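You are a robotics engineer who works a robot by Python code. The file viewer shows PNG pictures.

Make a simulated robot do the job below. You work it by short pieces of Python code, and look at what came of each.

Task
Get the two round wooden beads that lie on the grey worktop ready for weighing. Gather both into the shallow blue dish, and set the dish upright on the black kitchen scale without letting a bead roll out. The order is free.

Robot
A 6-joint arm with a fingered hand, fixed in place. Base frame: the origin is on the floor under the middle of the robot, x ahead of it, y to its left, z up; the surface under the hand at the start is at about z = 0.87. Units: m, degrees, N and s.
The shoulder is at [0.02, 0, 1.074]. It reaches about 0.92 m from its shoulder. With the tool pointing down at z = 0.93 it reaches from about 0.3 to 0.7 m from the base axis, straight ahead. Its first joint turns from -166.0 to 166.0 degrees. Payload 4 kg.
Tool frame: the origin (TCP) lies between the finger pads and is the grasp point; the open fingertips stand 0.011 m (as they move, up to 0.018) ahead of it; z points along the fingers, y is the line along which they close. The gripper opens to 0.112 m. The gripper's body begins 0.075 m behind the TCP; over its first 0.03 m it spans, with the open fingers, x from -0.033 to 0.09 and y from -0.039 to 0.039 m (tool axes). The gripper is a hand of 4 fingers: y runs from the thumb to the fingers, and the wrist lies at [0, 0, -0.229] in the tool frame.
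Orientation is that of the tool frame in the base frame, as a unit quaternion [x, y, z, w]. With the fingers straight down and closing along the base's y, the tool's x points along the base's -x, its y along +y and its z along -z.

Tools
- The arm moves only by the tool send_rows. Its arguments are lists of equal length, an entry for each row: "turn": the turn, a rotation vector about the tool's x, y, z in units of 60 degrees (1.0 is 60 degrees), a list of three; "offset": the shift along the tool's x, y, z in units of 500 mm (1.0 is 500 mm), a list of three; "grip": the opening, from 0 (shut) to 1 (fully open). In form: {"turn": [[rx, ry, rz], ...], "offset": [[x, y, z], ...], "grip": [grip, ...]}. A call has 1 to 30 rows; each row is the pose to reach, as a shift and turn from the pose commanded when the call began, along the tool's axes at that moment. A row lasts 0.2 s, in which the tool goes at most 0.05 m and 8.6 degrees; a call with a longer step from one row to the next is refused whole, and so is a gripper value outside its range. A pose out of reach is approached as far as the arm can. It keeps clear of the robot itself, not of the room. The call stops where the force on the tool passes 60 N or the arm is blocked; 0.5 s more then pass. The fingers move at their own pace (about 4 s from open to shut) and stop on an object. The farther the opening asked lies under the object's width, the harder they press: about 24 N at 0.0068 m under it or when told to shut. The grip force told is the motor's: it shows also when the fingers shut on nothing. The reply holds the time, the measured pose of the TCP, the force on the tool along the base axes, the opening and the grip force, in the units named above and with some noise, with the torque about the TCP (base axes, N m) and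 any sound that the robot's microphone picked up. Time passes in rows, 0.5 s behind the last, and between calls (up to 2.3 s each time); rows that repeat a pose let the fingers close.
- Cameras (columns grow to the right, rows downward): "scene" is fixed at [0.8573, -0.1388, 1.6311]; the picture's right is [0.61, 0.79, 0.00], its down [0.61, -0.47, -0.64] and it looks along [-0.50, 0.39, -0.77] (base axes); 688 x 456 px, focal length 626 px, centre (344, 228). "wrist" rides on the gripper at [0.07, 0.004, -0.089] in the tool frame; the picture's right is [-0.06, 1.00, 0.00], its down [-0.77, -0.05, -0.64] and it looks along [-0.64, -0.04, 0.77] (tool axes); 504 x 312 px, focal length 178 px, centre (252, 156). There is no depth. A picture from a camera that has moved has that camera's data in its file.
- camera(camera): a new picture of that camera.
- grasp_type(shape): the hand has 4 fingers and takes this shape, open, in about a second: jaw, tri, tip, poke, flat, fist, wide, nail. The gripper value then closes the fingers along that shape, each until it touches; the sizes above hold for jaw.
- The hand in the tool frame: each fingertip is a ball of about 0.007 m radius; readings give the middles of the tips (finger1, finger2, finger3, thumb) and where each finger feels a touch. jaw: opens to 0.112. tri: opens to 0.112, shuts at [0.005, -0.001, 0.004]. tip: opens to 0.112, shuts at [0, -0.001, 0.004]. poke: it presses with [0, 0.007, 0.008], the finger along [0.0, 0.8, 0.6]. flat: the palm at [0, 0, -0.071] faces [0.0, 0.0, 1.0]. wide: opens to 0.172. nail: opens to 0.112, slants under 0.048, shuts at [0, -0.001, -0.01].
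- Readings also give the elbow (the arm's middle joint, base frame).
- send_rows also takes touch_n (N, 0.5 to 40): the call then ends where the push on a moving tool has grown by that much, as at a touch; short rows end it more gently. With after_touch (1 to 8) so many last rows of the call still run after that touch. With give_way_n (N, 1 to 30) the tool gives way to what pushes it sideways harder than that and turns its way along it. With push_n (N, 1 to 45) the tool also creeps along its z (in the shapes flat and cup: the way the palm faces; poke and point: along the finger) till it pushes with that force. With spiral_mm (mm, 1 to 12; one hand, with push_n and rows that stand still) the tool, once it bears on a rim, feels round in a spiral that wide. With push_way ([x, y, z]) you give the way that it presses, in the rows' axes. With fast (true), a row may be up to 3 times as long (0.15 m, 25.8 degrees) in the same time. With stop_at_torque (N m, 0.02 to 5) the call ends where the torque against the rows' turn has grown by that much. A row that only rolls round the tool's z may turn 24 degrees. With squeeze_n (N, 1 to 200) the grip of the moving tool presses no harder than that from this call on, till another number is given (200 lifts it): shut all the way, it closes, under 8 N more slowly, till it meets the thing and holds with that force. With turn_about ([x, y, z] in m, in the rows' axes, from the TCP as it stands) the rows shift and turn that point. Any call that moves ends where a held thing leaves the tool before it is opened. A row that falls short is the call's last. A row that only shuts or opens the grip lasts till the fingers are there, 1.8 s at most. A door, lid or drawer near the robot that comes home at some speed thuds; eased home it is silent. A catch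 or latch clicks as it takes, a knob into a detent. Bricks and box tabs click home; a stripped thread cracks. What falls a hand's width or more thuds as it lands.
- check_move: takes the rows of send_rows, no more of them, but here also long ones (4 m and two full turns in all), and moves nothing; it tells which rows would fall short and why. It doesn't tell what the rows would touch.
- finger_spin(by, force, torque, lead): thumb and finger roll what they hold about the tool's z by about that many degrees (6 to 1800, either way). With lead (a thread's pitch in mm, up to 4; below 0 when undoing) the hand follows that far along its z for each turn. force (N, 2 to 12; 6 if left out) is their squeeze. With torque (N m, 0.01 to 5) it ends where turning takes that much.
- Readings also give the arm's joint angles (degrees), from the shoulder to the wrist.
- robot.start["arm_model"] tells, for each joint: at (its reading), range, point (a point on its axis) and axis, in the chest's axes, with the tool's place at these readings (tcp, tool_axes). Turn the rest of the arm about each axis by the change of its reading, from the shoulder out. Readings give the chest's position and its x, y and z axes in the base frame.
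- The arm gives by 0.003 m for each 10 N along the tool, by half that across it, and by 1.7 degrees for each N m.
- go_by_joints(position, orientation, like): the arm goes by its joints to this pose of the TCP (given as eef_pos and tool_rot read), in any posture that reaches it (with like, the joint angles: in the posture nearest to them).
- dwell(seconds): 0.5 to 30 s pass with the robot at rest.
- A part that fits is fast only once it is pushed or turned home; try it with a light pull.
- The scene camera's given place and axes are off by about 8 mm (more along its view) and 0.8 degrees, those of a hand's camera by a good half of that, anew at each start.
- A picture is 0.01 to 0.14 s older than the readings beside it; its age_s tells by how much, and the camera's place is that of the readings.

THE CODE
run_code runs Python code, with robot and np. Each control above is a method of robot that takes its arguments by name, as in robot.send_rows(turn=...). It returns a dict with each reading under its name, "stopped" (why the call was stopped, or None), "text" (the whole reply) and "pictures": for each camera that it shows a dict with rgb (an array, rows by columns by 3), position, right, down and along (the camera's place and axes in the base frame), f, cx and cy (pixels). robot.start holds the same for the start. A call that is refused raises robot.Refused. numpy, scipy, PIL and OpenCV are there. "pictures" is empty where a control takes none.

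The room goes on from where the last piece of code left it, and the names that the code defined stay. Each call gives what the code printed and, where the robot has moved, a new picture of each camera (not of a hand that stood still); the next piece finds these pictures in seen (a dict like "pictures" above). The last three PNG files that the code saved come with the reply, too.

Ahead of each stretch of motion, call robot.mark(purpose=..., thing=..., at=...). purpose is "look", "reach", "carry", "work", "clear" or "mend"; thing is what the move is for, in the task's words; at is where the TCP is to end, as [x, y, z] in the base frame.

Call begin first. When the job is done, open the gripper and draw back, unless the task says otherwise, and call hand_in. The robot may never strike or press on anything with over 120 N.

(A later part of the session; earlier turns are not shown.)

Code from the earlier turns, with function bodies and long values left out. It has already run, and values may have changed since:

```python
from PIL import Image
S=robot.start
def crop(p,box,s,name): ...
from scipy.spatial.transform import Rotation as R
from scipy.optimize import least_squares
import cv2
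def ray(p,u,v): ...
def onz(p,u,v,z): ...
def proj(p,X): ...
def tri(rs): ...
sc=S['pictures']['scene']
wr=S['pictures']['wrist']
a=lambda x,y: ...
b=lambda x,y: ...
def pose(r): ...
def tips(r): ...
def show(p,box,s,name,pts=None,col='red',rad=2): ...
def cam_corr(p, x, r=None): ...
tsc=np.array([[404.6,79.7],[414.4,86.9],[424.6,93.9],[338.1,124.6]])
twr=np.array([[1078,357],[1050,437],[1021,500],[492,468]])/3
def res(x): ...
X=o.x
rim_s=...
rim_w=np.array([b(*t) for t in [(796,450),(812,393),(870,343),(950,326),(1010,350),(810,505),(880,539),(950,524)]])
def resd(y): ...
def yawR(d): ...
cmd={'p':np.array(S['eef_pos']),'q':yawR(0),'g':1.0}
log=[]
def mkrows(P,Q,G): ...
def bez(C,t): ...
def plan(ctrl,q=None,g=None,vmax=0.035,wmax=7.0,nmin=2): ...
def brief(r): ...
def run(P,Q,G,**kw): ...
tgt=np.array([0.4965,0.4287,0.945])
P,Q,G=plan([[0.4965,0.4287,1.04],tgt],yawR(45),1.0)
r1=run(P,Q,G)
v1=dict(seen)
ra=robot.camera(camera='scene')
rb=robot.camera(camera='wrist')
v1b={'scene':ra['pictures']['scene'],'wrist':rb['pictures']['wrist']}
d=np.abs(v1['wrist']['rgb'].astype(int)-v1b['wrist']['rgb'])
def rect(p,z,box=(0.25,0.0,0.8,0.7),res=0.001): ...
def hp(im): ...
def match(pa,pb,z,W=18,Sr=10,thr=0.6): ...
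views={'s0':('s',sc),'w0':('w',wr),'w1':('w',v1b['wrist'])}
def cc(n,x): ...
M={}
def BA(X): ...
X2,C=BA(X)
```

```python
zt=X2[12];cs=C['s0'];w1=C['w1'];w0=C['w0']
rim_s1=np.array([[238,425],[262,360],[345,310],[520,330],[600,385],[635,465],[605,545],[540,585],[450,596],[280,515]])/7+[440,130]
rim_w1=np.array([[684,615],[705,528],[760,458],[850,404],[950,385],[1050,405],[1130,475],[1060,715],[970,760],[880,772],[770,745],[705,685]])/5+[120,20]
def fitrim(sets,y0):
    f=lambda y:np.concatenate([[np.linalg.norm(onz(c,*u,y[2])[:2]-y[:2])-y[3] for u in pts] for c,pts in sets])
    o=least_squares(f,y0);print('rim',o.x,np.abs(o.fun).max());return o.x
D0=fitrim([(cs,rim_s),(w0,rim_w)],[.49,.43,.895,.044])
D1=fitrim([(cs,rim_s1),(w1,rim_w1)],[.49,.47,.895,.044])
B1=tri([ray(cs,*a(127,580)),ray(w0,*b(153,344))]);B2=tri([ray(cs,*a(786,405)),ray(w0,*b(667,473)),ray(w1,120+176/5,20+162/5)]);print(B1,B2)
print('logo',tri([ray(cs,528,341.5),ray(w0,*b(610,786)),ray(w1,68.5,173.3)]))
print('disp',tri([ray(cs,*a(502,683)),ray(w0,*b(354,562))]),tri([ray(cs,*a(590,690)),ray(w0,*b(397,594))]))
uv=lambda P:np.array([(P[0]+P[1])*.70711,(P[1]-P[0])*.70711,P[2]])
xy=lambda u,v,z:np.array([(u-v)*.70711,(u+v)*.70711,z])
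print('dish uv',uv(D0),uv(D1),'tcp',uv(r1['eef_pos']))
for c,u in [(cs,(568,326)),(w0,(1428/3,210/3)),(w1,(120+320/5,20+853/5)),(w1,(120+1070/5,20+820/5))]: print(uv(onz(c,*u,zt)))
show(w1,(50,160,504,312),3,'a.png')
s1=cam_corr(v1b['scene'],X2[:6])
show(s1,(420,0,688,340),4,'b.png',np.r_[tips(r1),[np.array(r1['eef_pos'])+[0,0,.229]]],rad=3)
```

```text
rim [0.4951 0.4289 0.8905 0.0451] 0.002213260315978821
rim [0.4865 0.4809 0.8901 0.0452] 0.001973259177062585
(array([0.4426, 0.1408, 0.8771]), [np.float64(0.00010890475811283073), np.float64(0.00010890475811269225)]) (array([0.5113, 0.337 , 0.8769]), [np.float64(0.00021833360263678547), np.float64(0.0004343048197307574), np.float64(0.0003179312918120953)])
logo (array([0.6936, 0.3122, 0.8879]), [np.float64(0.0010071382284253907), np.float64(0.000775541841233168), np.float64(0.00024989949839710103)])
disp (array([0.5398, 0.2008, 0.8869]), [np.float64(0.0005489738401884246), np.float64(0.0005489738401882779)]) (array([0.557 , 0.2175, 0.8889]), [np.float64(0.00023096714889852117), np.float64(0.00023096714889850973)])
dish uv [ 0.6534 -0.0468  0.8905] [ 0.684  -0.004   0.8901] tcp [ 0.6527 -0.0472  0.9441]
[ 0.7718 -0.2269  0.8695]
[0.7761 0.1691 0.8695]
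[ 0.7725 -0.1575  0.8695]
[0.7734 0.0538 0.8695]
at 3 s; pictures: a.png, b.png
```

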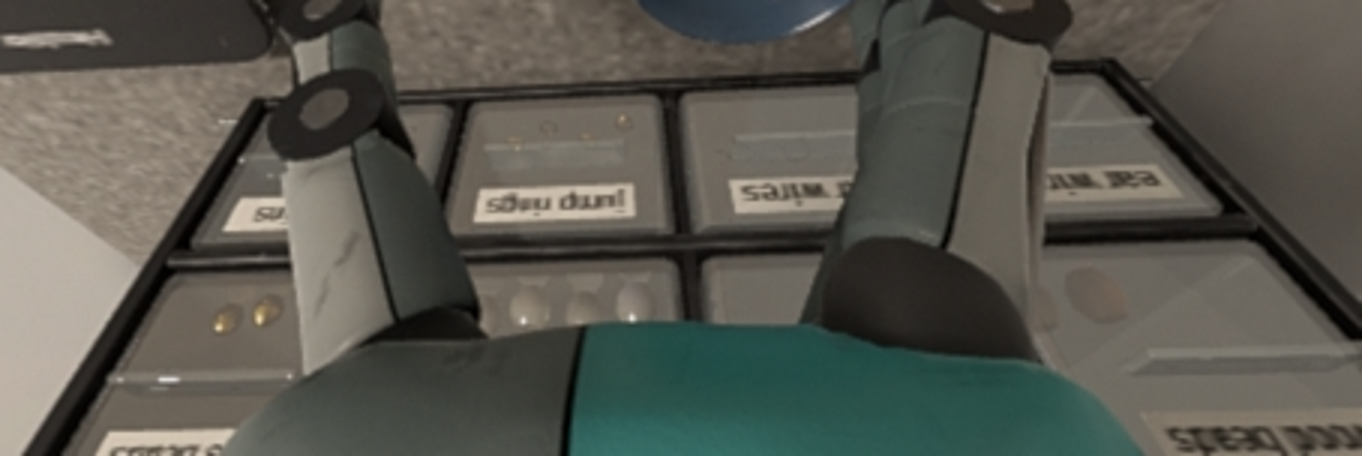

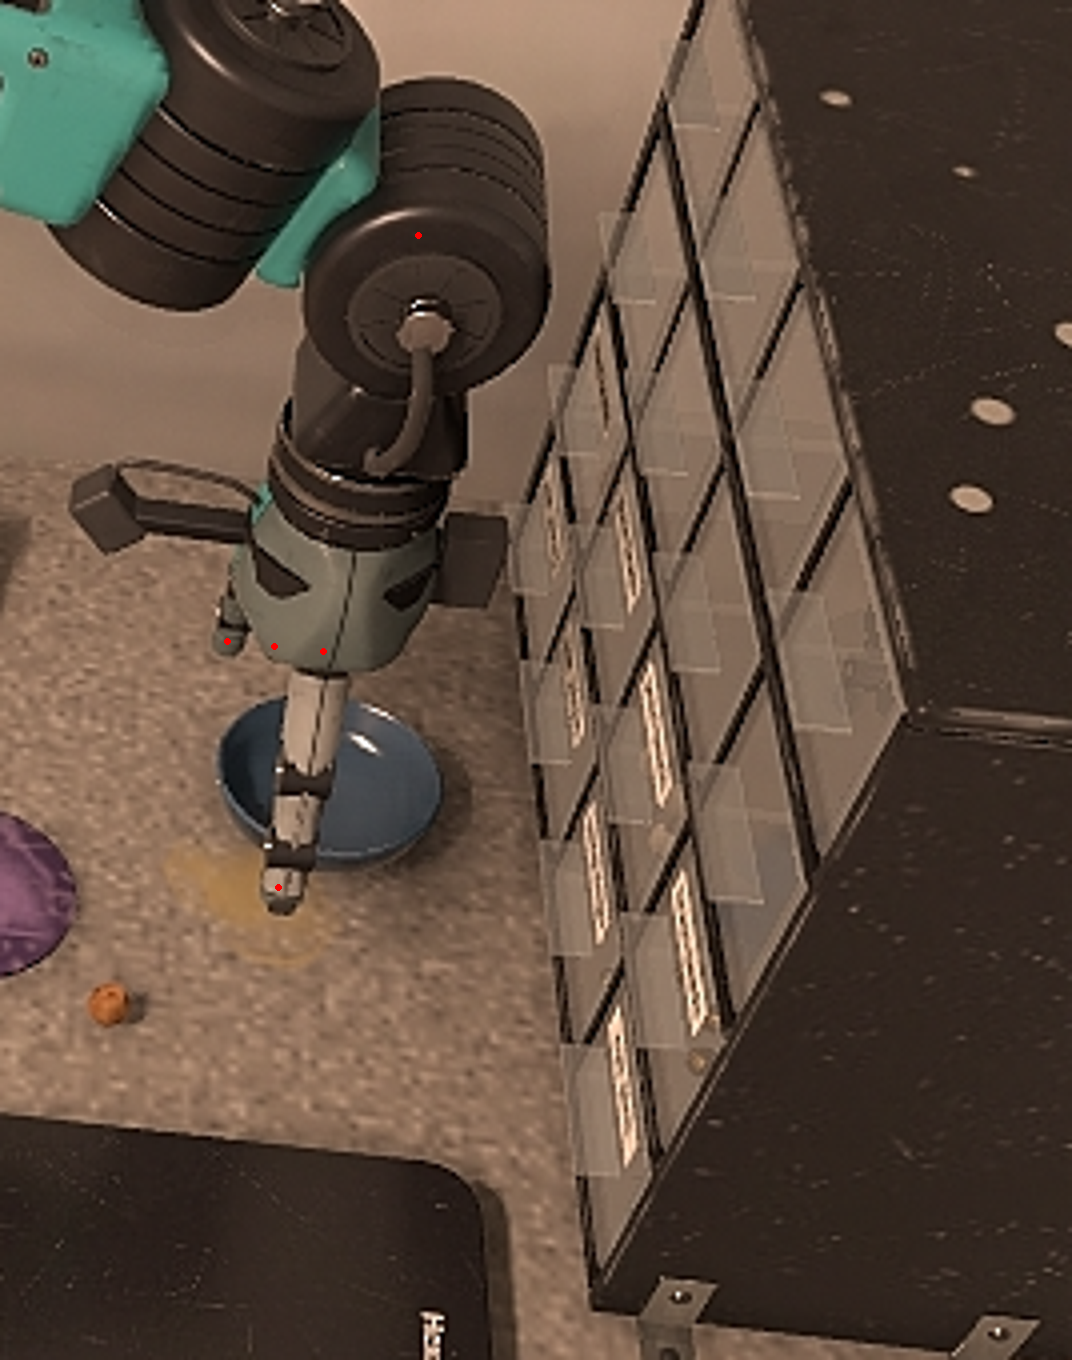

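```python
cmd['p']=np.array([0.4953,0.4280,0.9445])
g=np.array([0.4862,0.4812,0.8900])
P,Q,G=plan([[g[0],g[1],0.947],[g[0],g[1],0.94],[g[0],g[1],0.93],g],vmax=0.018)
print(P-g)
print(robot.check_move(**mkrows(P,Q,G))['text'])
robot.mark(purpose='reach',thing='shallow blue dish',at=g.tolist())
r2=run(P,Q,G)
```

```text
[[ 0.0085 -0.0498  0.0546]
 [ 0.007  -0.0408  0.0549]
 [ 0.0047 -0.0277  0.0548]
 [ 0.0021 -0.0123  0.0527]
 [ 0.0002 -0.0014  0.0416]
 [ 0.     -0.0001  0.0259]
 [ 0.     -0.      0.0126]
 [ 0.     -0.      0.0034]
 [ 0.      0.      0.    ]]
every row is in reach
fingertips at the last pose, as now bent (base frame): [[0.429, 0.512, 0.885], [0.443, 0.525, 0.885], [0.456, 0.539, 0.885], [0.532, 0.436, 0.887]]
t: 5.0
eef_pos: [0.4873, 0.482, 0.8904]
tool_rot: [-0.381, 0.925, 0.001, -0.003]
wrist_force: [-0.3, -0.2, 1.4]
moment: [0.03, 0.1, 0.02]
finger_gap: 0.1122
grip_force: 0.0
shape: jaw
fingertips: [[0.0197, 0.0628, 0.0035], [0.001, 0.0635, 0.0036], [-0.0188, 0.0618, 0.0053], [0.0005, -0.065, 0.0031]]
touch: [[0.0157, 0.06, 0.008], -, -, -]
joint angles: [-45.7, 68.2, 0.0, 41.1, -0.8, 70.9, -88.3]
elbow: [0.2807, 0.2678, 1.1843]
joints allow a turn about the tool's z of: [260.0, -80.0]
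chest position: [-0.0002, -0.0008, 1.074]
chest axes: [[1.0, 0.0, 0.0], [0.0, 1.0, 0.0], [0.0, 0.0, 1.0]]
stopped: None
at 5 s; pictures: scene, wrist
```

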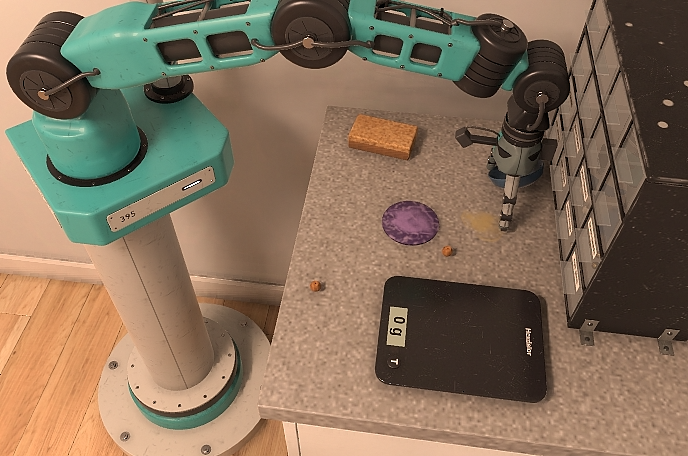

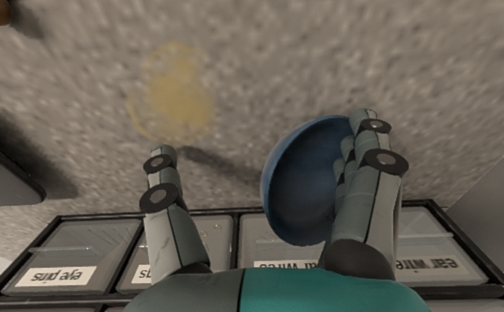

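```python
v2=dict(seen)
def CW(p): return cam_corr(p,X2[6:12])
def CS(p): return cam_corr(p,X2[:6])
show(CS(v2['scene']),(450,120,580,250),8,'a.png',tips(r2),rad=3)
show(CW(v2['wrist']),(220,80,440,280),5,'b.png',tips(r2),rad=3)
print(v2['wrist']['age_s'],[uv(t) for t in tips(r2)])
```

```text
0.117 [array([0.6659, 0.0591, 0.8873]), array([0.6846, 0.0598, 0.8871]), array([0.7044, 0.058 , 0.8853]), array([ 0.6846, -0.0687,  0.887 ])]
at 5 s; pictures: a.png, b.png
```

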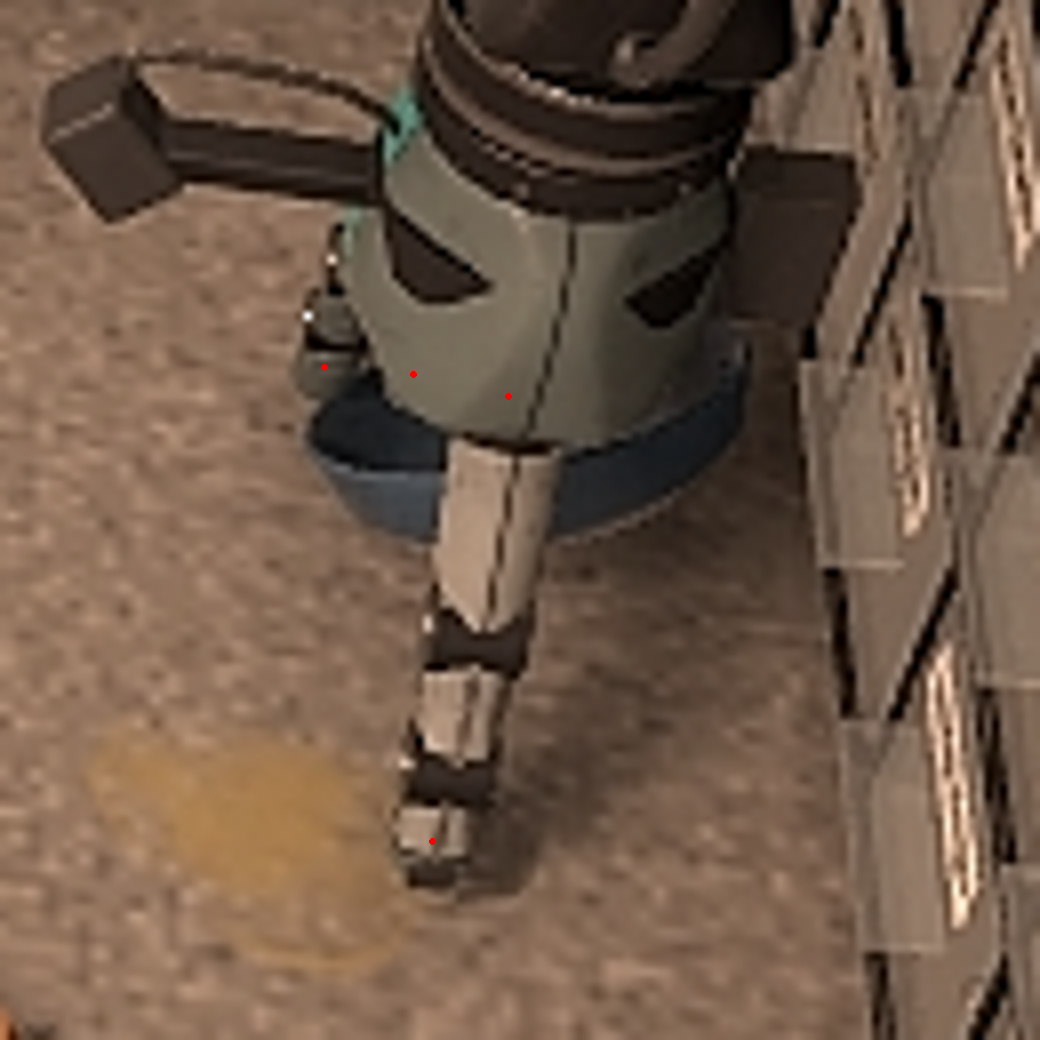

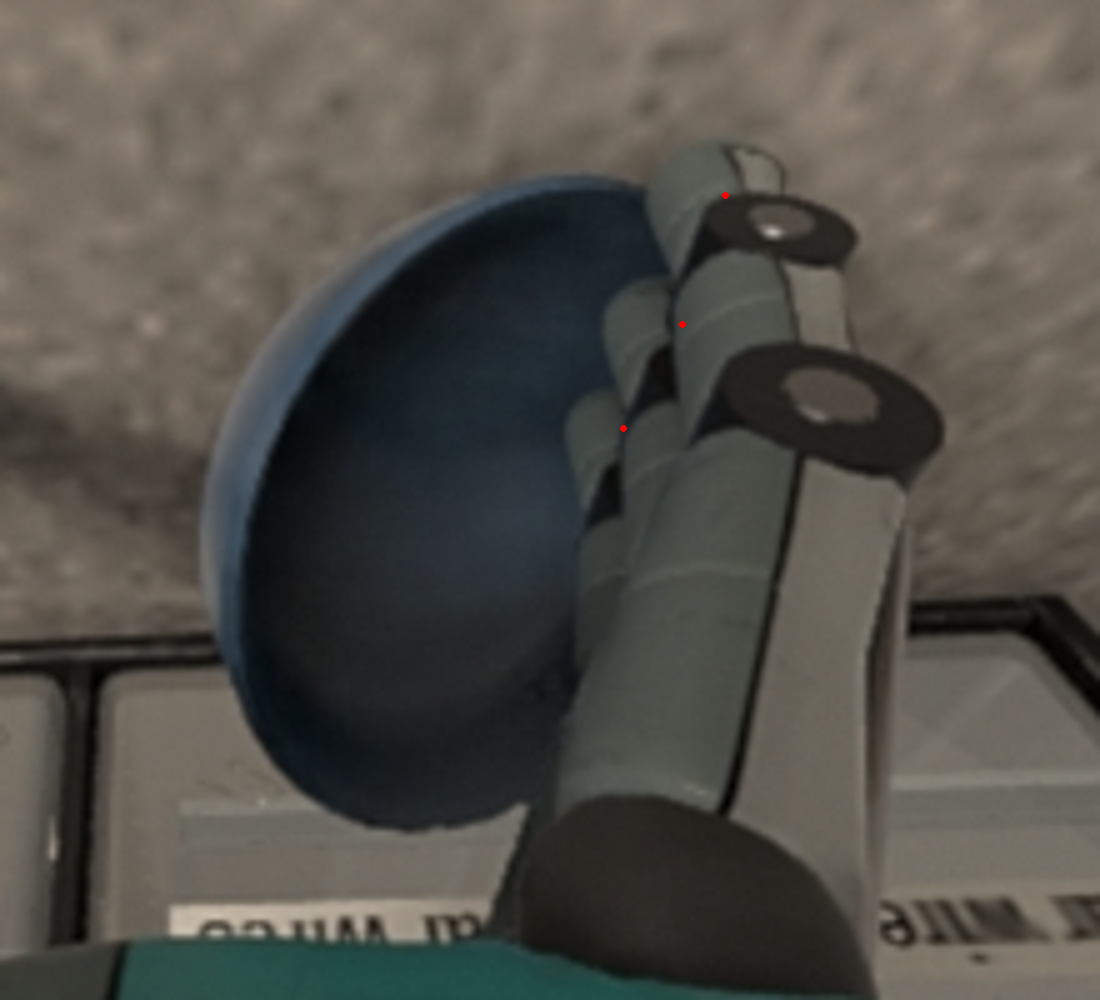

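```python
w2=CW(v2['wrist'])
rs=np.array([[308,440],[330,402],[335,468],[400,478],[600,455],[680,420],[745,365]])/8+[450,120]
rw=np.array([[630,185],[560,183],[470,207],[380,272],[295,385],[245,510],[233,610],[260,730],[330,805],[420,826],[510,806]])/5+[220,80]
def f(y):
    n=R.from_rotvec([y[3],y[4],0]).apply([0,0,1]);r=[]
    for c,pts in((cs,rs),(w2,rw)):
        for u in pts:
            o,d=ray(c,*u);Pp=o+d*((y[:3]-o)@n)/(d@n);r.append(np.linalg.norm(Pp-y[:3])-0.044)
    return r
o=least_squares(f,[.48,.52,.9,-.3,-.3]);n=R.from_rotvec([o.x[3],o.x[4],0]).apply([0,0,1]);print(uv(o.x),uv(n),np.degrees(np.arccos(n[2])),np.abs(o.fun).max())
def onv(c,u,v,val):
    o,d=ray(c,u,v);t=(val-uv(o)[1])/uv(d)[1];return uv(o+t*d)
for val in(-0.015,-0.004,0.01): print('block',onv(cs,450+858/8,120+195/8,val),onv(cs,450+812/8,120+325/8,val))
# handle: drawer column 2 near end
for px in [(815,565),(905,565),(843,950),(940,950)]:
    print([onv(cs,450+px[0]/8,120+px[1]/8,val) for val in(-0.002,-0.10)])
```

```text
[0.7028 0.0388 0.9042] [-0.3336  0.4287  0.8396] 32.90606093491612 0.001110149096421105
block [ 0.7365 -0.015   1.0133] [ 0.7367 -0.015   0.9808]
block [ 0.74   -0.004   1.0036] [ 0.7402 -0.004   0.9707]
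block [0.7444 0.01   0.9913] [0.7446 0.01   0.9577]
[array([ 0.7578, -0.002 ,  0.9052]), array([ 0.7247, -0.1   ,  1.0045])]
[array([ 0.7745, -0.002 ,  0.9077]), array([ 0.7391, -0.1   ,  1.0067])]
[array([ 0.7935, -0.002 ,  0.7893]), array([ 0.7555, -0.1   ,  0.9045])]
[array([ 0.8131, -0.002 ,  0.7926]), array([ 0.7724, -0.1   ,  0.9074])]
at 5 s; pictures: none, as the robot has not moved
```

```python
g=cmd['p']+[0,0,0.028]
robot.mark(purpose='mend',thing='shallow blue dish',at=g.tolist())
dz=np.array([.002,.004,.006,.008,.010,.0125,.015,.018,.023,.028])
P=cmd['p']+np.outer(dz,[0,0,1])
r3=run(P,[cmd['q']]*len(P),[1.0]*len(P))
```

```text
t: 7.7
eef_pos: [0.4875, 0.4807, 0.9187]
tool_rot: [-0.381, 0.925, 0.0, -0.001]
wrist_force: [1.1, 0.2, -0.3]
moment: [0.0, -0.02, -0.04]
finger_gap: 0.1122
grip_force: 0.1
shape: jaw
fingertips: [[0.0192, 0.0628, 0.0054], [-0.0002, 0.0619, 0.0049], [-0.0188, 0.0618, 0.0053], [0.0005, -0.065, 0.0031]]
joint angles: [-45.8, 66.4, 0.0, 39.8, -0.5, 73.9, -88.5]
elbow: [0.2778, 0.2643, 1.1943]
joints allow a turn about the tool's z of: [260.0, -80.0]
chest position: [-0.0002, -0.0008, 1.074]
chest axes: [[1.0, 0.0, 0.0], [0.0, 1.0, 0.0], [0.0, 0.0, 1.0]]
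stopped: None
at 8 s; pictures: scene, wrist
```

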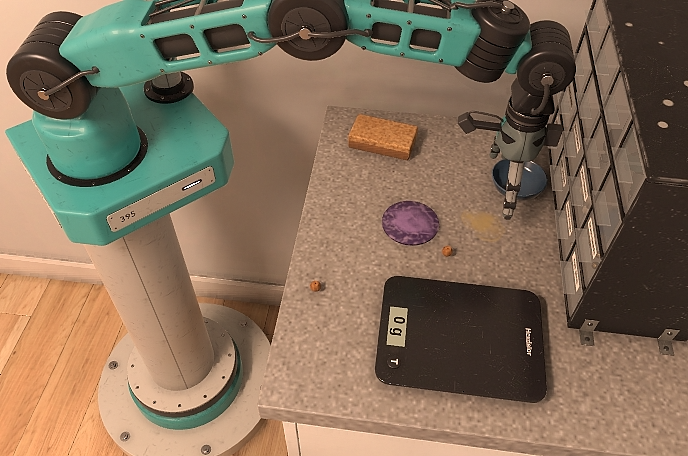

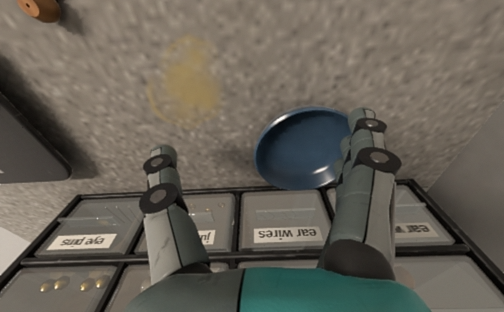

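```python
v3=dict(seen)
ra=robot.camera(camera='scene');rb=robot.camera(camera='wrist')
v3b={'scene':ra['pictures']['scene'],'wrist':rb['pictures']['wrist']}
print({k:v for k,v in rb.items() if k!='pictures'},v3['wrist']['age_s'],v3b['wrist']['age_s'],np.abs(v3['wrist']['rgb'].astype(int)-v3b['wrist']['rgb']).max())
show(CS(v3b['scene']),(450,120,580,250),8,'a.png',tips(r3),rad=3)
show(CW(v3b['wrist']),(220,80,420,240),6,'b.png',tips(r3),rad=3)
```

```text
{'stopped': None, 'text': 'taken', 'taken': ''} 0.125 0.125 19
at 8 s; pictures: a.png, b.png
```

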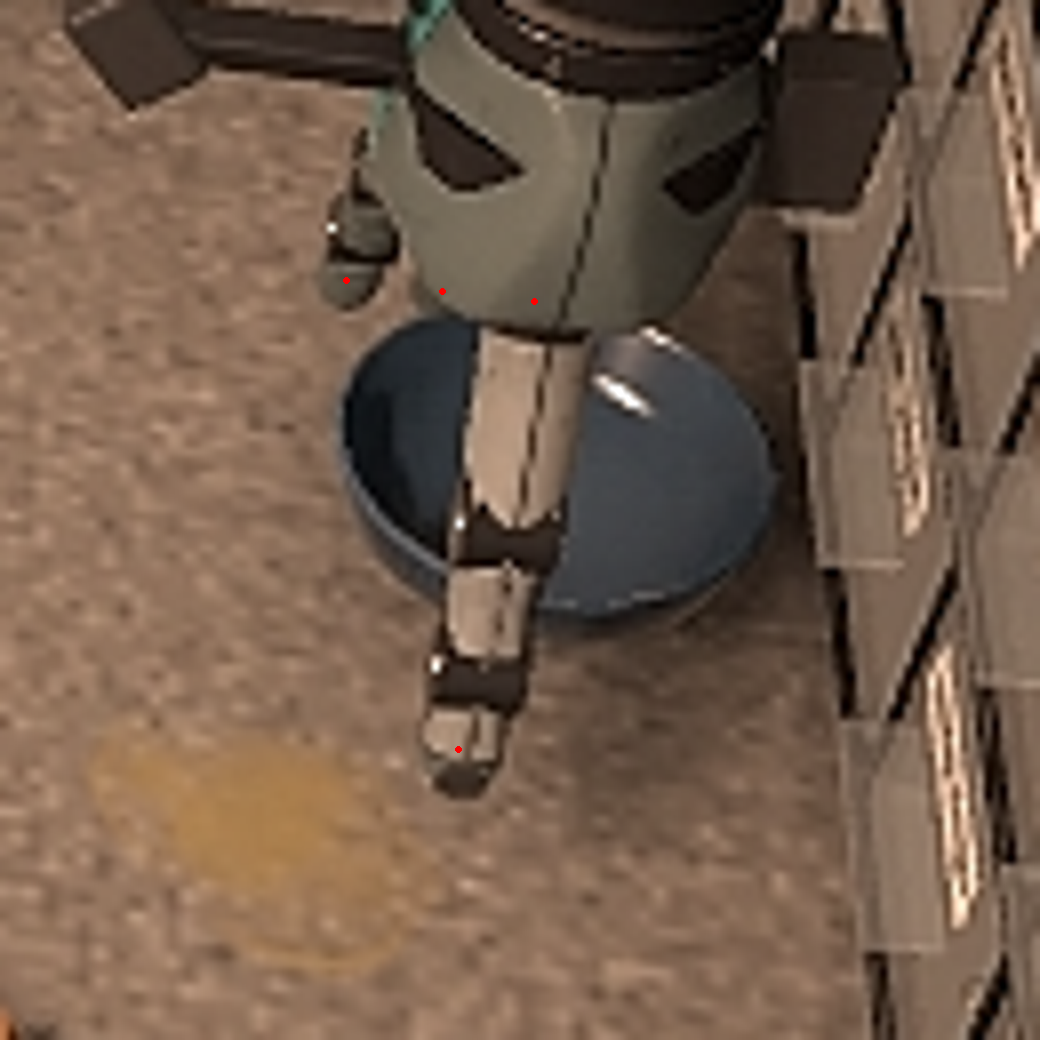

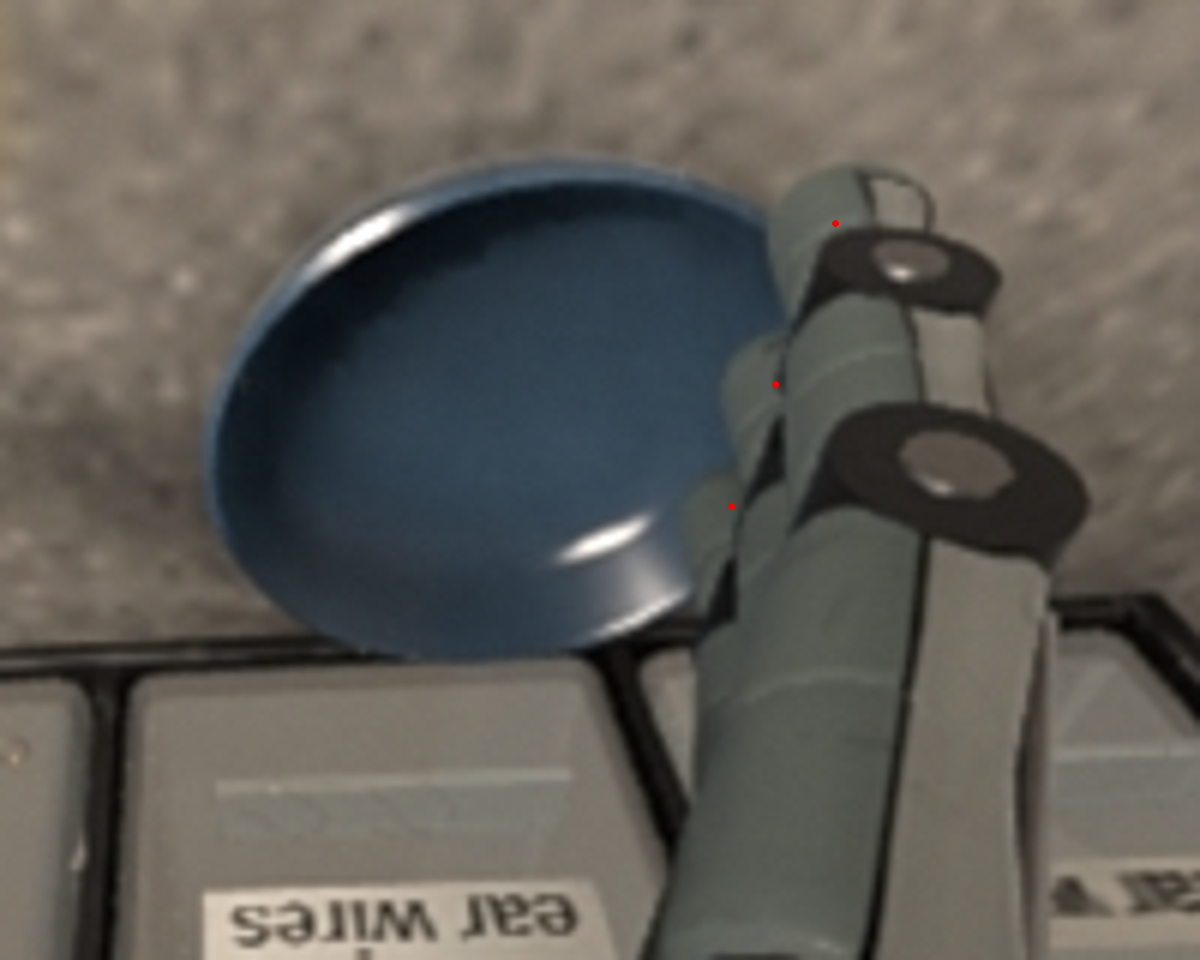

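```python
w3=CW(v3b['wrist'])
rim_s3=np.array([[335,435],[355,370],[420,322],[670,335],[745,395],[776,475],[745,555],[690,595],[600,615],[430,572],[365,510]])/8+[450,120]
rim_w3=np.array([[206,470],[232,355],[305,262],[420,190],[560,160],[680,175],[760,210],[680,608],[580,650],[470,663],[340,640],[245,570]])/6+[220,80]
D3=fitrim([(cs,rim_s3),(w3,rim_w3)],[.48,.52,.89,.045]);print(uv(D3))
for c,pts in [(cs,rim_s3),(w3,rim_w3)]:
    for z in (.889,.891,.893):
        f=lambda y:[np.linalg.norm(onz(c,*u,z)[:2]-y[:2])-y[2] for u in pts]
        o=least_squares(f,[.48,.52,.045]);print(z,uv(o.x),np.abs(o.fun).max())
def leanR(yaw,lean): return yawR(yaw)*R.from_euler('y',-lean,degrees=True)
ql=leanR(45,12);print('z axis uv',uv(ql.apply([0,0,1])))
g=np.array([D3[0],D3[1],0.893])
for pt in ([-.056,0,-.08],[-.056,0,-.114],[-.037,0,-.229],[.019,.05,.009],[-.019,.05,.009],[.09,0,-.075]): print(pt,uv(g+ql.apply(pt)))
P,Q,G=plan([[g[0],g[1],0.92],[g[0],g[1],0.92],[g[0],g[1],0.915],g],ql,vmax=0.014)
print(robot.check_move(**mkrows(P,Q,G))['text'])
```

```text
rim [0.4777 0.5292 0.8919 0.045 ] 0.0014796057321834616
[0.712  0.0364 0.8919]
0.889 [0.7125 0.0389 0.045 ] 0.0011013763211693353
0.891 [0.712  0.0368 0.0449] 0.0010983983373126019
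0.893 [0.7115 0.0348 0.0447] 0.0010954203833261206
0.889 [0.7147 0.038  0.0464] 0.0007093536459469307
0.891 [0.713  0.0373 0.0456] 0.0006977404288054309
0.893 [0.7113 0.0367 0.0449] 0.0006861272126872028
z axis uv [ 0.2079  0.     -0.9781]
[-0.056, 0, -0.08] [0.7502 0.0364 0.9829]
[-0.056, 0, -0.114] [0.7431 0.0364 1.0162]
[-0.037, 0, -0.229] [0.7006 0.0364 1.1247]
[0.019, 0.05, 0.009] [0.6953 0.0864 0.8802]
[-0.019, 0.05, 0.009] [0.7325 0.0864 0.8881]
[0.09, 0, -0.075] [0.6084 0.0364 0.9476]
every row is in reach
fingertips at the last pose, as now bent (base frame): [[0.421, 0.561, 0.885], [0.434, 0.575, 0.889], [0.448, 0.587, 0.892], [0.524, 0.484, 0.89]]
at 8 s; pictures: scene, wrist
```

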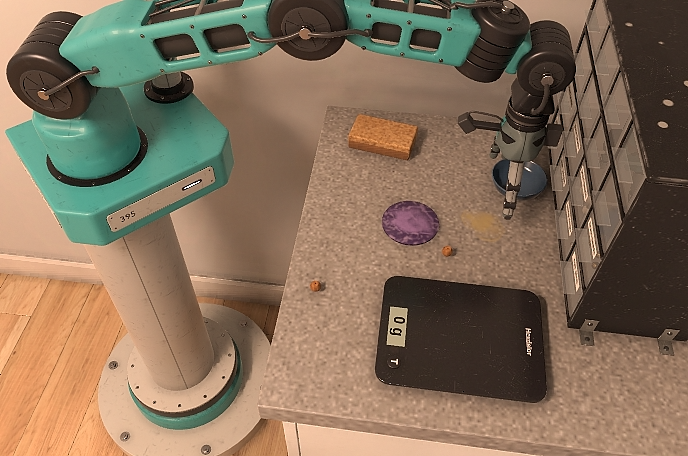

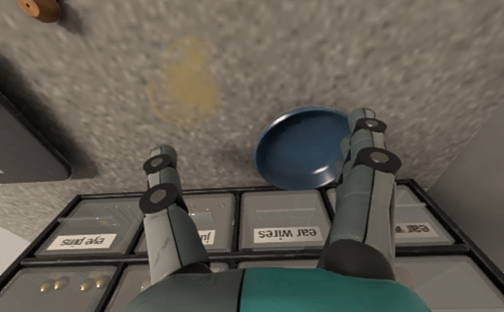

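```python
views['w2']=('w',v2['wrist']);views['w3']=('w',v3b['wrist']);views['s3']=('s',v3b['scene'])
for n1,n2 in [('s0','w2'),('s0','w3'),('w0','w3'),('w1','w3'),('w1','w2'),('w3','w2')]:
    m=match(cc(n1,X2),cc(n2,X2),X2[12],thr=0.8);M[n1,n2]=m
    if len(m):print(n1,n2,len(m),np.median(m[:,6:],0),m[:,6:8].std(0))
X2,C=BA(X2);zt=X2[12];cs=C['s0']
D3=fitrim([(cs,rim_s3),(C['w3'],rim_w3)],[.48,.52,.89,.045]);print(uv(D3))
def toolray(c,u,r):
    p,q=pose(r);o,d=ray(c,*u);return q.inv().apply(o-p),q.inv().apply(d)
for u0,u2 in [((700,305),(858,195)),((680,472),(812,325)),((762,275),(850,155))]:
    print(tri([toolray(cs,np.array(u0)/7+[310,0],S),toolray(cs,np.array(u2)/8+[450,120],r2)]))
print('handle',uv(tri([ray(cs,450+815/8,120+565/8),ray(C['w3'],220+217/6,80+790/6)])[0]),uv(tri([ray(cs,450+802/8,120+362/8),ray(C['w3'],220+572/6,80+775/6)])[0]))
```

```text
s0 w2 14 [-0.0002  0.      0.9471] [0.0011 0.0008]
s0 w3 24 [0.     0.0008 0.9658] [0.0005 0.0007]
w0 w3 24 [-0.0007  0.0006  0.951 ] [0.0004 0.0006]
w1 w3 38 [0.0007 0.0014 0.9671] [0.001  0.0017]
w1 w2 18 [0.0007 0.0005 0.9665] [0.0008 0.0005]
w3 w2 33 [-0.0002  0.0003  0.974 ] [0.0012 0.0012]
[ 0.0056  0.0115 -0.0066 -0.0012  0.0022 -0.0069 -0.0026 -0.0011 -0.0042
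  0.0103 -0.0048  0.003   0.8691  0.0001 -0.0002 -0.      0.0011 -0.0001
 -0.0002 -0.0004  0.0004  0.0001 -0.0011 -0.0002  0.0012  0.0003  0.0002
 -0.0012  0.0001  0.0001 -0.0009 -0.0001 -0.0004  0.001   0.0002  0.0001
 -0.0001] 
sd [0.0024 0.0012 0.0025 0.0007 0.002  0.0022 0.0008 0.001  0.0011 0.0011
 0.0019 0.0022 0.0012] rms 0.3371359007243348 [ 0.65    0.192   0.3847  0.1359 -0.02    0.2022  0.3214 -0.2919 -0.0602
  0.3146  0.0731 -0.1049  0.5178 -0.1489  0.0857  0.1477]
rim [0.4778 0.5298 0.8909 0.0451] 0.001343806105882188
[0.7125 0.0367 0.8909]
(array([-0.0524, -0.0071, -0.1186]), [np.float64(0.0007778711705784922), np.float64(0.0007778711705784909)])
(array([-0.0524, -0.0081, -0.0874]), [np.float64(0.000307856931948679), np.float64(0.00030785693194865997)])
(array([-0.0522,  0.0055, -0.118 ]), [np.float64(4.9840096674893714e-05), np.float64(4.98400966747862e-05)])
handle [ 0.7559 -0.0099  0.9138] [0.7569 0.0451 0.9142]
at 8 s; pictures: none, as the robot has not moved
```

```python
cmd['p']=cmd['p']+[0.0007,0.0001,0.0002]
ql=leanR(45,13);g=xy(0.711,0.0375,0.892)
P,Q,G=plan([[g[0],g[1],0.921],[g[0],g[1],0.921],[g[0],g[1],0.915],g],ql,vmax=0.014)
print(np.array([np.r_[uv(p-g),uv(p+q.apply([-.0525,0,-.087]))[0]] for p,q in zip(P,Q)]))
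robot.mark(purpose='reach',thing='shallow blue dish',at=g.tolist())
r4=run(P,Q,G)
```

```text
[[-0.0247 -0.0388  0.0264  0.7379]
 [-0.0203 -0.0319  0.0268  0.7401]
 [-0.014  -0.0221  0.0274  0.7431]
 [-0.0069 -0.0108  0.0277  0.7465]
 [-0.0006 -0.001   0.0229  0.7488]
 [-0.     -0.      0.0114  0.746 ]
 [-0.     -0.      0.0031  0.7435]
 [ 0.      0.      0.      0.7426]]
t: 9.8
eef_pos: [0.4762, 0.5292, 0.8926]
tool_rot: [-0.381, 0.918, 0.043, 0.106]
wrist_force: [0.3, 0.3, 0.0]
moment: [-0.02, 0.0, -0.02]
finger_gap: 0.1122
grip_force: 0.1
shape: jaw
fingertips: [[0.0192, 0.0628, 0.0054], [-0.0002, 0.0619, 0.0049], [-0.0188, 0.0618, 0.0053], [0.0005, -0.065, 0.0031]]
joint angles: [-49.8, 62.4, 0.0, 55.1, 1.7, 49.4, -86.8]
elbow: [0.2563, 0.2758, 1.2219]
joints allow a turn about the tool's z of: [260.0, -80.0]
chest position: [-0.0002, -0.0007, 1.074]
chest axes: [[1.0, 0.0, 0.0], [0.0, 1.0, -0.0001], [0.0, 0.0001, 1.0]]
stopped: None
at 10 s; pictures: scene, wrist
```

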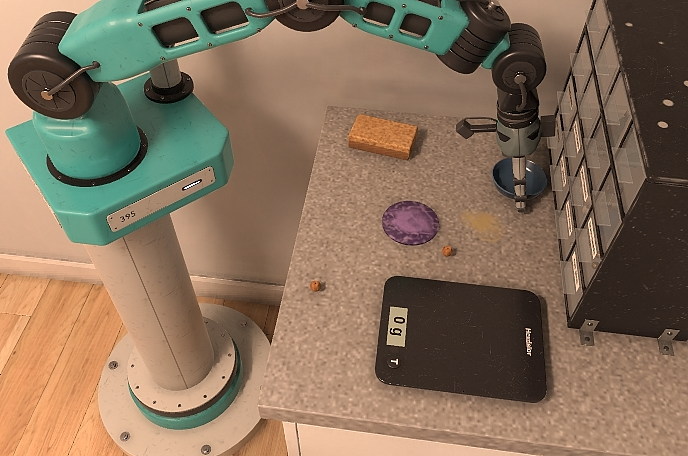

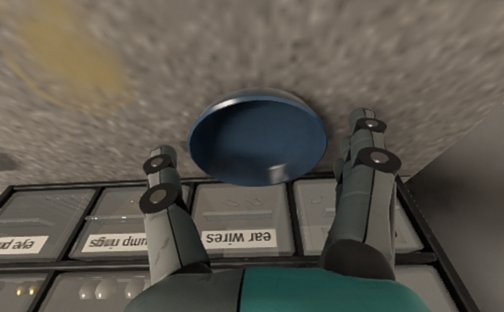

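```python
v4=dict(seen)
r5=run([cmd['p']]*2,[cmd['q']]*2,[0.62,0.62],squeeze_n=8)
```

```text
t: 11.6
eef_pos: [0.4749, 0.5282, 0.8912]
tool_rot: [-0.382, 0.917, 0.043, 0.106]
wrist_force: [0.5, 0.7, 0.4]
mean force: [0.1, 0.09, 0.11]
moment: [0.0, -0.01, 0.03]
finger_gap: 0.0758
grip_force: 7.8
shape: jaw
fingertips: [[0.0189, 0.041, 0.0051], [0.0004, 0.0454, 0.005], [-0.0191, 0.0417, 0.0034], [0.0003, -0.0512, 0.0029]]
touch: [[0.017, 0.0347, 0.0041], [-0.0003, 0.0398, 0.0034], [-0.017, 0.037, 0.0024], [0.0005, -0.0459, 0.0001]]
joint angles: [-49.8, 62.5, 0.0, 54.9, 1.8, 49.5, -86.8]
elbow: [0.2536, 0.2773, 1.2198]
joints allow a turn about the tool's z of: [260.0, -80.0]
chest position: [-0.0002, -0.0008, 1.074]
chest axes: [[1.0, 0.0, 0.0], [0.0, 1.0, 0.0], [0.0, 0.0, 1.0]]
stopped: None
at 12 s; pictures: scene, wrist
```

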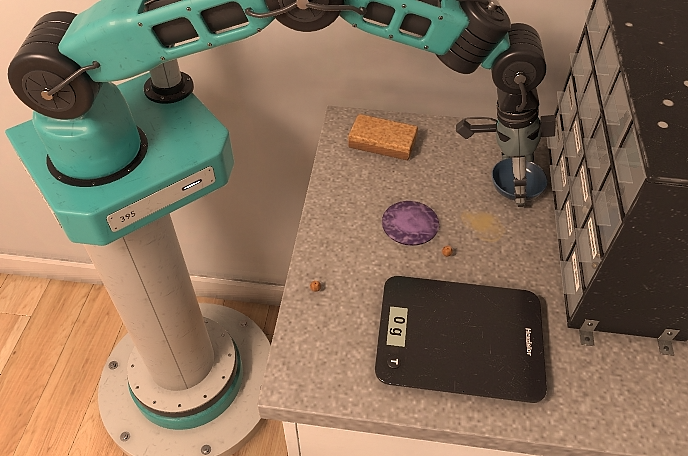

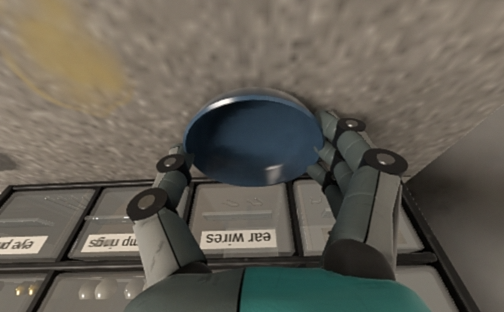

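```python
cor=np.array([uv(onz(cs,*u,0.888)) for u in [(386,275),(540,291),(548,403),(374,381)]]);print(cor,cor.mean(0))
vc=cor.mean(0)[1]+0.003;uc=0.630
place=xy(uc,vc,0.892+0.019)
P,Q,G=plan([xy(0.690,0.0375,0.935),xy(0.64,0.03,0.975),xy(uc,-0.15,0.97),xy(uc,vc,0.985),place+[0,0,0.012]],vmax=0.028)
print(np.array([uv(p) for p in P]))
print(robot.check_move(**mkrows(P,Q,G))['text'])
robot.mark(purpose='carry',thing='shallow blue dish',at=place.tolist())
r6=run(P,Q,G)
```

```text
[[ 0.5121 -0.1882  0.888 ]
 [ 0.7315 -0.1865  0.888 ]
 [ 0.7299 -0.356   0.888 ]
 [ 0.5113 -0.3553  0.888 ]] [ 0.6212 -0.2715  0.888 ]
[[ 0.7099  0.0375  0.8942]
 [ 0.7064  0.0373  0.9005]
 [ 0.7003  0.036   0.9099]
 [ 0.6917  0.0318  0.9214]
 [ 0.6815  0.0223  0.9331]
 [ 0.6714  0.0071  0.9432]
 [ 0.6626 -0.0126  0.9513]
 [ 0.6552 -0.0355  0.9574]
 [ 0.649  -0.0604  0.9619]
 [ 0.6441 -0.0865  0.9651]
 [ 0.6401 -0.1131  0.9671]
 [ 0.6369 -0.1397  0.968 ]
 [ 0.6345 -0.1657  0.9678]
 [ 0.6327 -0.1904  0.9664]
 [ 0.6315 -0.2133  0.9635]
 [ 0.6307 -0.2336  0.9589]
 [ 0.6302 -0.2504  0.9519]
 [ 0.6301 -0.2619  0.9425]
 [ 0.63   -0.2672  0.9325]
 [ 0.63   -0.2684  0.9255]
 [ 0.63   -0.2685  0.923 ]]
every row is in reach
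fingertips at the last pose, as now bent (base frame): [[0.594, 0.272, 0.914], [0.604, 0.288, 0.918], [0.619, 0.299, 0.924], [0.671, 0.22, 0.92]]
t: 16.1
eef_pos: [0.6353, 0.2548, 0.9223]
tool_rot: [-0.381, 0.918, 0.043, 0.105]
wrist_force: [0.1, 0.0, -0.2]
moment: [0.01, 0.03, -0.02]
finger_gap: 0.0752
grip_force: 8.6
shape: jaw
fingertips: [[0.0189, 0.041, 0.0051], [-0.0005, 0.0446, 0.0044], [-0.0193, 0.0423, 0.0053], [0.0001, -0.0522, 0.0033]]
touch: [[0.0163, 0.036, 0.0039], [0.0005, 0.0393, 0.0028], [-0.0165, 0.0385, 0.0027], [0.0002, -0.0461, -0.0005]]
joint angles: [-19.7, 55.1, 0.0, 65.3, -8.2, 47.4, -108.8]
elbow: [0.3391, 0.118, 1.2665]
joints allow a turn about the tool's z of: [280.0, -60.0]
chest position: [-0.0002, -0.0008, 1.074]
chest axes: [[1.0, 0.0, 0.0], [0.0, 1.0, 0.0], [0.0, 0.0, 1.0]]
stopped: None
at 16 s; pictures: scene, wrist
```

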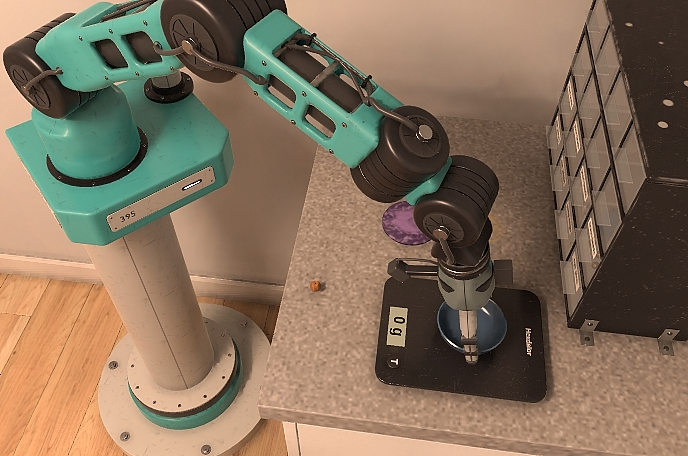

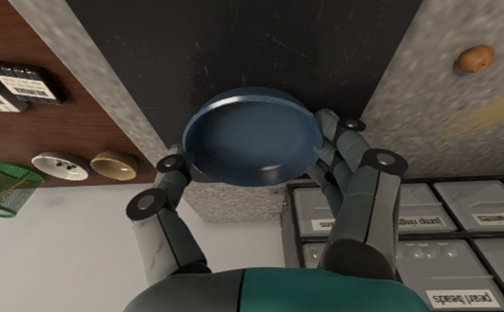

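```python
v6=dict(seen)
dz=np.array([.004,.007,.009,.011,.013,.015,.017,.019])
P=cmd['p']-np.outer(dz,[0,0,1])
r7=run(P,[cmd['q']]*len(P),[0.62]*len(P),touch_n=2.0)
```

```text
t: 18.1
eef_pos: [0.6349, 0.256, 0.909]
tool_rot: [-0.381, 0.918, 0.043, 0.106]
wrist_force: [-0.8, -0.1, 0.9]
moment: [-0.01, -0.02, 0.0]
finger_gap: 0.0751
grip_force: 8.1
shape: jaw
fingertips: [[0.0189, 0.041, 0.0051], [-0.0005, 0.0446, 0.0044], [-0.0193, 0.0423, 0.0053], [0.0001, -0.0522, 0.0033]]
touch: [[0.0161, 0.0361, 0.0039], [0.0002, 0.0397, 0.003], [-0.0173, 0.0385, 0.0032], [0.0, -0.0464, -0.0004]]
joint angles: [-19.8, 56.1, 0.0, 65.9, -7.8, 45.8, -109.1]
elbow: [0.3425, 0.1139, 1.2591]
joints allow a turn about the tool's z of: [280.0, -60.0]
chest position: [-0.0002, -0.0008, 1.074]
chest axes: [[1.0, 0.0, 0.0], [0.0, 1.0, 0.0], [0.0, 0.0, 1.0]]
stopped in row 8: the force on the tool changed by as much as was asked; the commanded pose now lies on the row's line, as far along as the tool got
stopped: stopped in row 8: the force on the tool changed by as much as was asked; the commanded pose now lies on the row's line, as far along as the tool got
at 18 s; pictures: scene, wrist
```

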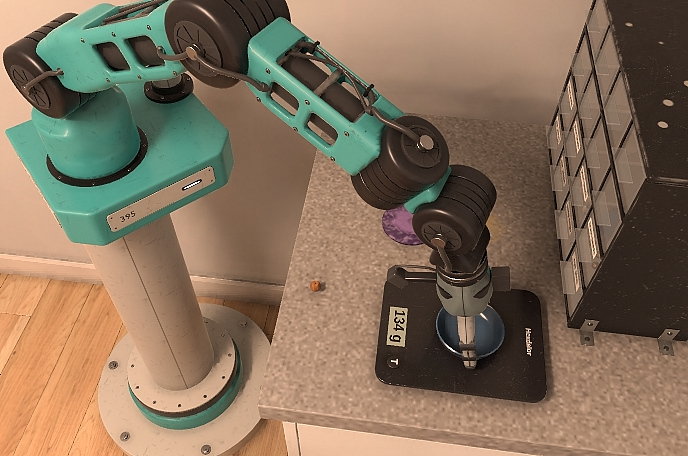

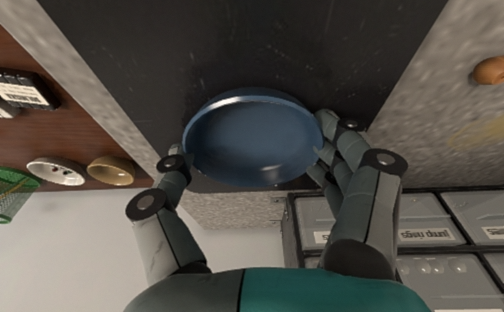

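```python
v7=dict(seen)
cmd['p']=np.array([place[0],place[1],0.9092])
robot.mark(purpose='clear',thing='shallow blue dish',at=cmd['p'].tolist())
try:
    r8=robot.grasp_type(shape='tip');cmd['g']=1.0;brief(r8)
except robot.Refused as e: print('refused',e)
```

```text
t: 19.0
eef_pos: [0.6348, 0.2559, 0.9089]
tool_rot: [-0.381, 0.918, 0.043, 0.106]
wrist_force: [-0.5, 0.4, -0.6]
moment: [-0.02, 0.04, -0.03]
finger_gap: 0.112
grip_force: 0.0
shape: tip
fingertips: [[0.019, 0.0799, -0.0057], [-0.0004, 0.0618, 0.0049], [-0.0188, 0.0813, -0.0066], [-0.0001, -0.0636, 0.004]]
joint angles: [-19.7, 56.1, 0.0, 65.9, -7.9, 45.8, -109.1]
elbow: [0.3425, 0.1139, 1.2591]
chest position: [-0.0002, -0.0008, 1.074]
chest axes: [[1.0, 0.0, 0.0], [0.0, 1.0, 0.0], [0.0, 0.0, 1.0]]
at 19 s; pictures: scene, wrist
```

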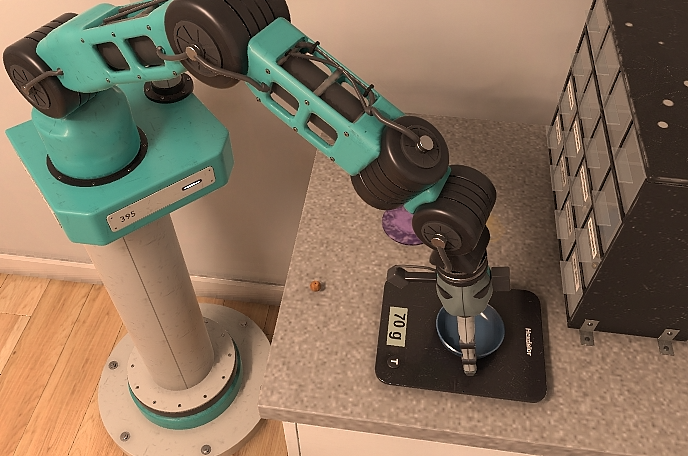

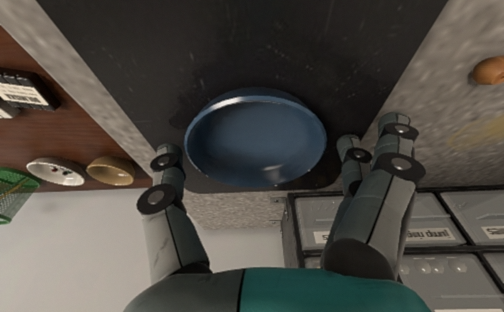

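```python
v8=dict(seen)
def beadfit(c,guess,rad=0.0078):
    # silhouette cone of the orange blob -> direction of its centre and angular radius
    u0,v0=proj(c,guess);im=c['rgb'].astype('float32');s=4
    dist=np.linalg.norm(guess-c['position']);dep=(guess-c['position'])@c['along']
    h=int(c['f']*rad/dep*dist/dep*2.0)+5
    x0,y0=max(0,int(u0)-h),max(0,int(v0)-h)
    sub=cv2.resize(im[y0:int(v0)+h,x0:int(u0)+h],None,fx=s,fy=s,interpolation=cv2.INTER_CUBIC)
    sat=(sub[...,0]-sub[...,2])/(sub[...,0]+sub[...,2]+1)
    th=(np.median(sat)+np.percentile(sat,96))/2
    cs_,_=cv2.findContours((sat>th).astype('uint8'),cv2.RETR_EXTERNAL,cv2.CHAIN_APPROX_NONE)
    k=max(cs_,key=cv2.contourArea)[:,0];pts=(k+.5)/s+[x0,y0]
    Dd=np.array([ray(c,*u)[1] for u in pts]);n=np.linalg.lstsq(Dd,np.ones(len(Dd)),rcond=None)[0]
    ang=np.arccos(1/np.linalg.norm(n));return (np.array(c['position']),n/np.linalg.norm(n)),ang
def locate(cams,guess):
    F=[beadfit(c,np.array(guess)) for c in cams];Xb,e=tri([f[0] for f in F])
    print('bead',Xb,np.array(e),'r',np.array([np.sin(f[1])*np.linalg.norm(Xb-f[0][0]) for f in F]));return Xb
Bn=locate([cs,C['w0'],C['w1'],CW(v6['wrist'])],B2[0])
Bf=locate([cs,C['w0'],CS(v8['scene'])],B1[0])
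print(proj(CW(v8['wrist']),Bn))
h=np.array([Bn[0],Bn[1],0.908])
p0=cmd['p']
P,Q,G=plan([p0+[0,0,0.06],p0+[0,0,0.065],h+[0,0,0.065],h+[0,0,0.04],h],yawR(45),vmax=0.02)
k=int(np.argmax(P[:,2]>0.928));G=np.array([1.0 if i<k else max(0.3,1-0.06*(i-k+1)) for i in range(len(P))])
print(np.c_[[uv(p) for p in P],G])
robot.mark(purpose='reach',thing='round wooden bead',at=[Bn[0],Bn[1],0.885])
r9=run(P,Q,G)
```

```text
bead [0.5121 0.3372 0.8768] [0.0003 0.0002 0.0003 0.0008] r [0.0078 0.0076 0.0077 0.0079]
bead [0.4426 0.141  0.8763] [0. 0. 0.] r [0.0077 0.0075 0.0077]
[491.6693  70.0904]
[[ 0.63   -0.2685  0.9114  1.    ]
 [ 0.63   -0.2685  0.9176  1.    ]
 [ 0.6299 -0.2681  0.9272  1.    ]
 [ 0.6295 -0.266   0.9396  0.94  ]
 [ 0.628  -0.2585  0.9523  0.88  ]
 [ 0.6251 -0.2443  0.9606  0.82  ]
 [ 0.6215 -0.2269  0.9644  0.76  ]
 [ 0.6178 -0.2083  0.9654  0.7   ]
 [ 0.6139 -0.1895  0.9642  0.64  ]
 [ 0.6102 -0.1711  0.9612  0.58  ]
 [ 0.6067 -0.154   0.956   0.52  ]
 [ 0.6038 -0.1394  0.9483  0.46  ]
 [ 0.6017 -0.1292  0.9376  0.4   ]
 [ 0.6008 -0.1248  0.9259  0.34  ]
 [ 0.6006 -0.1237  0.9164  0.3   ]
 [ 0.6006 -0.1236  0.9102  0.3   ]
 [ 0.6006 -0.1236  0.908   0.3   ]]
t: 22.9
eef_pos: [0.5112, 0.3379, 0.9083]
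tool_rot: [-0.382, 0.924, 0.001, 0.0]
wrist_force: [0.8, 0.4, 1.3]
moment: [-0.01, 0.03, -0.02]
finger_gap: 0.0329
grip_force: 0.1
shape: tip
fingertips: [[0.0191, 0.0854, -0.0092], [0.0002, 0.0222, 0.0042], [-0.0193, 0.0839, -0.0079], [0.0002, -0.0241, 0.0019]]
joint angles: [-34.5, 52.1, 0.0, 73.7, 0.0, 54.1, -100.5]
elbow: [0.2945, 0.1863, 1.2846]
joints allow a turn about the tool's z of: [270.0, -70.0]
chest position: [-0.0002, -0.0008, 1.074]
chest axes: [[1.0, 0.0, 0.0], [0.0, 1.0, 0.0], [0.0, 0.0, 1.0]]
stopped: None
at 23 s; pictures: scene, wrist
```

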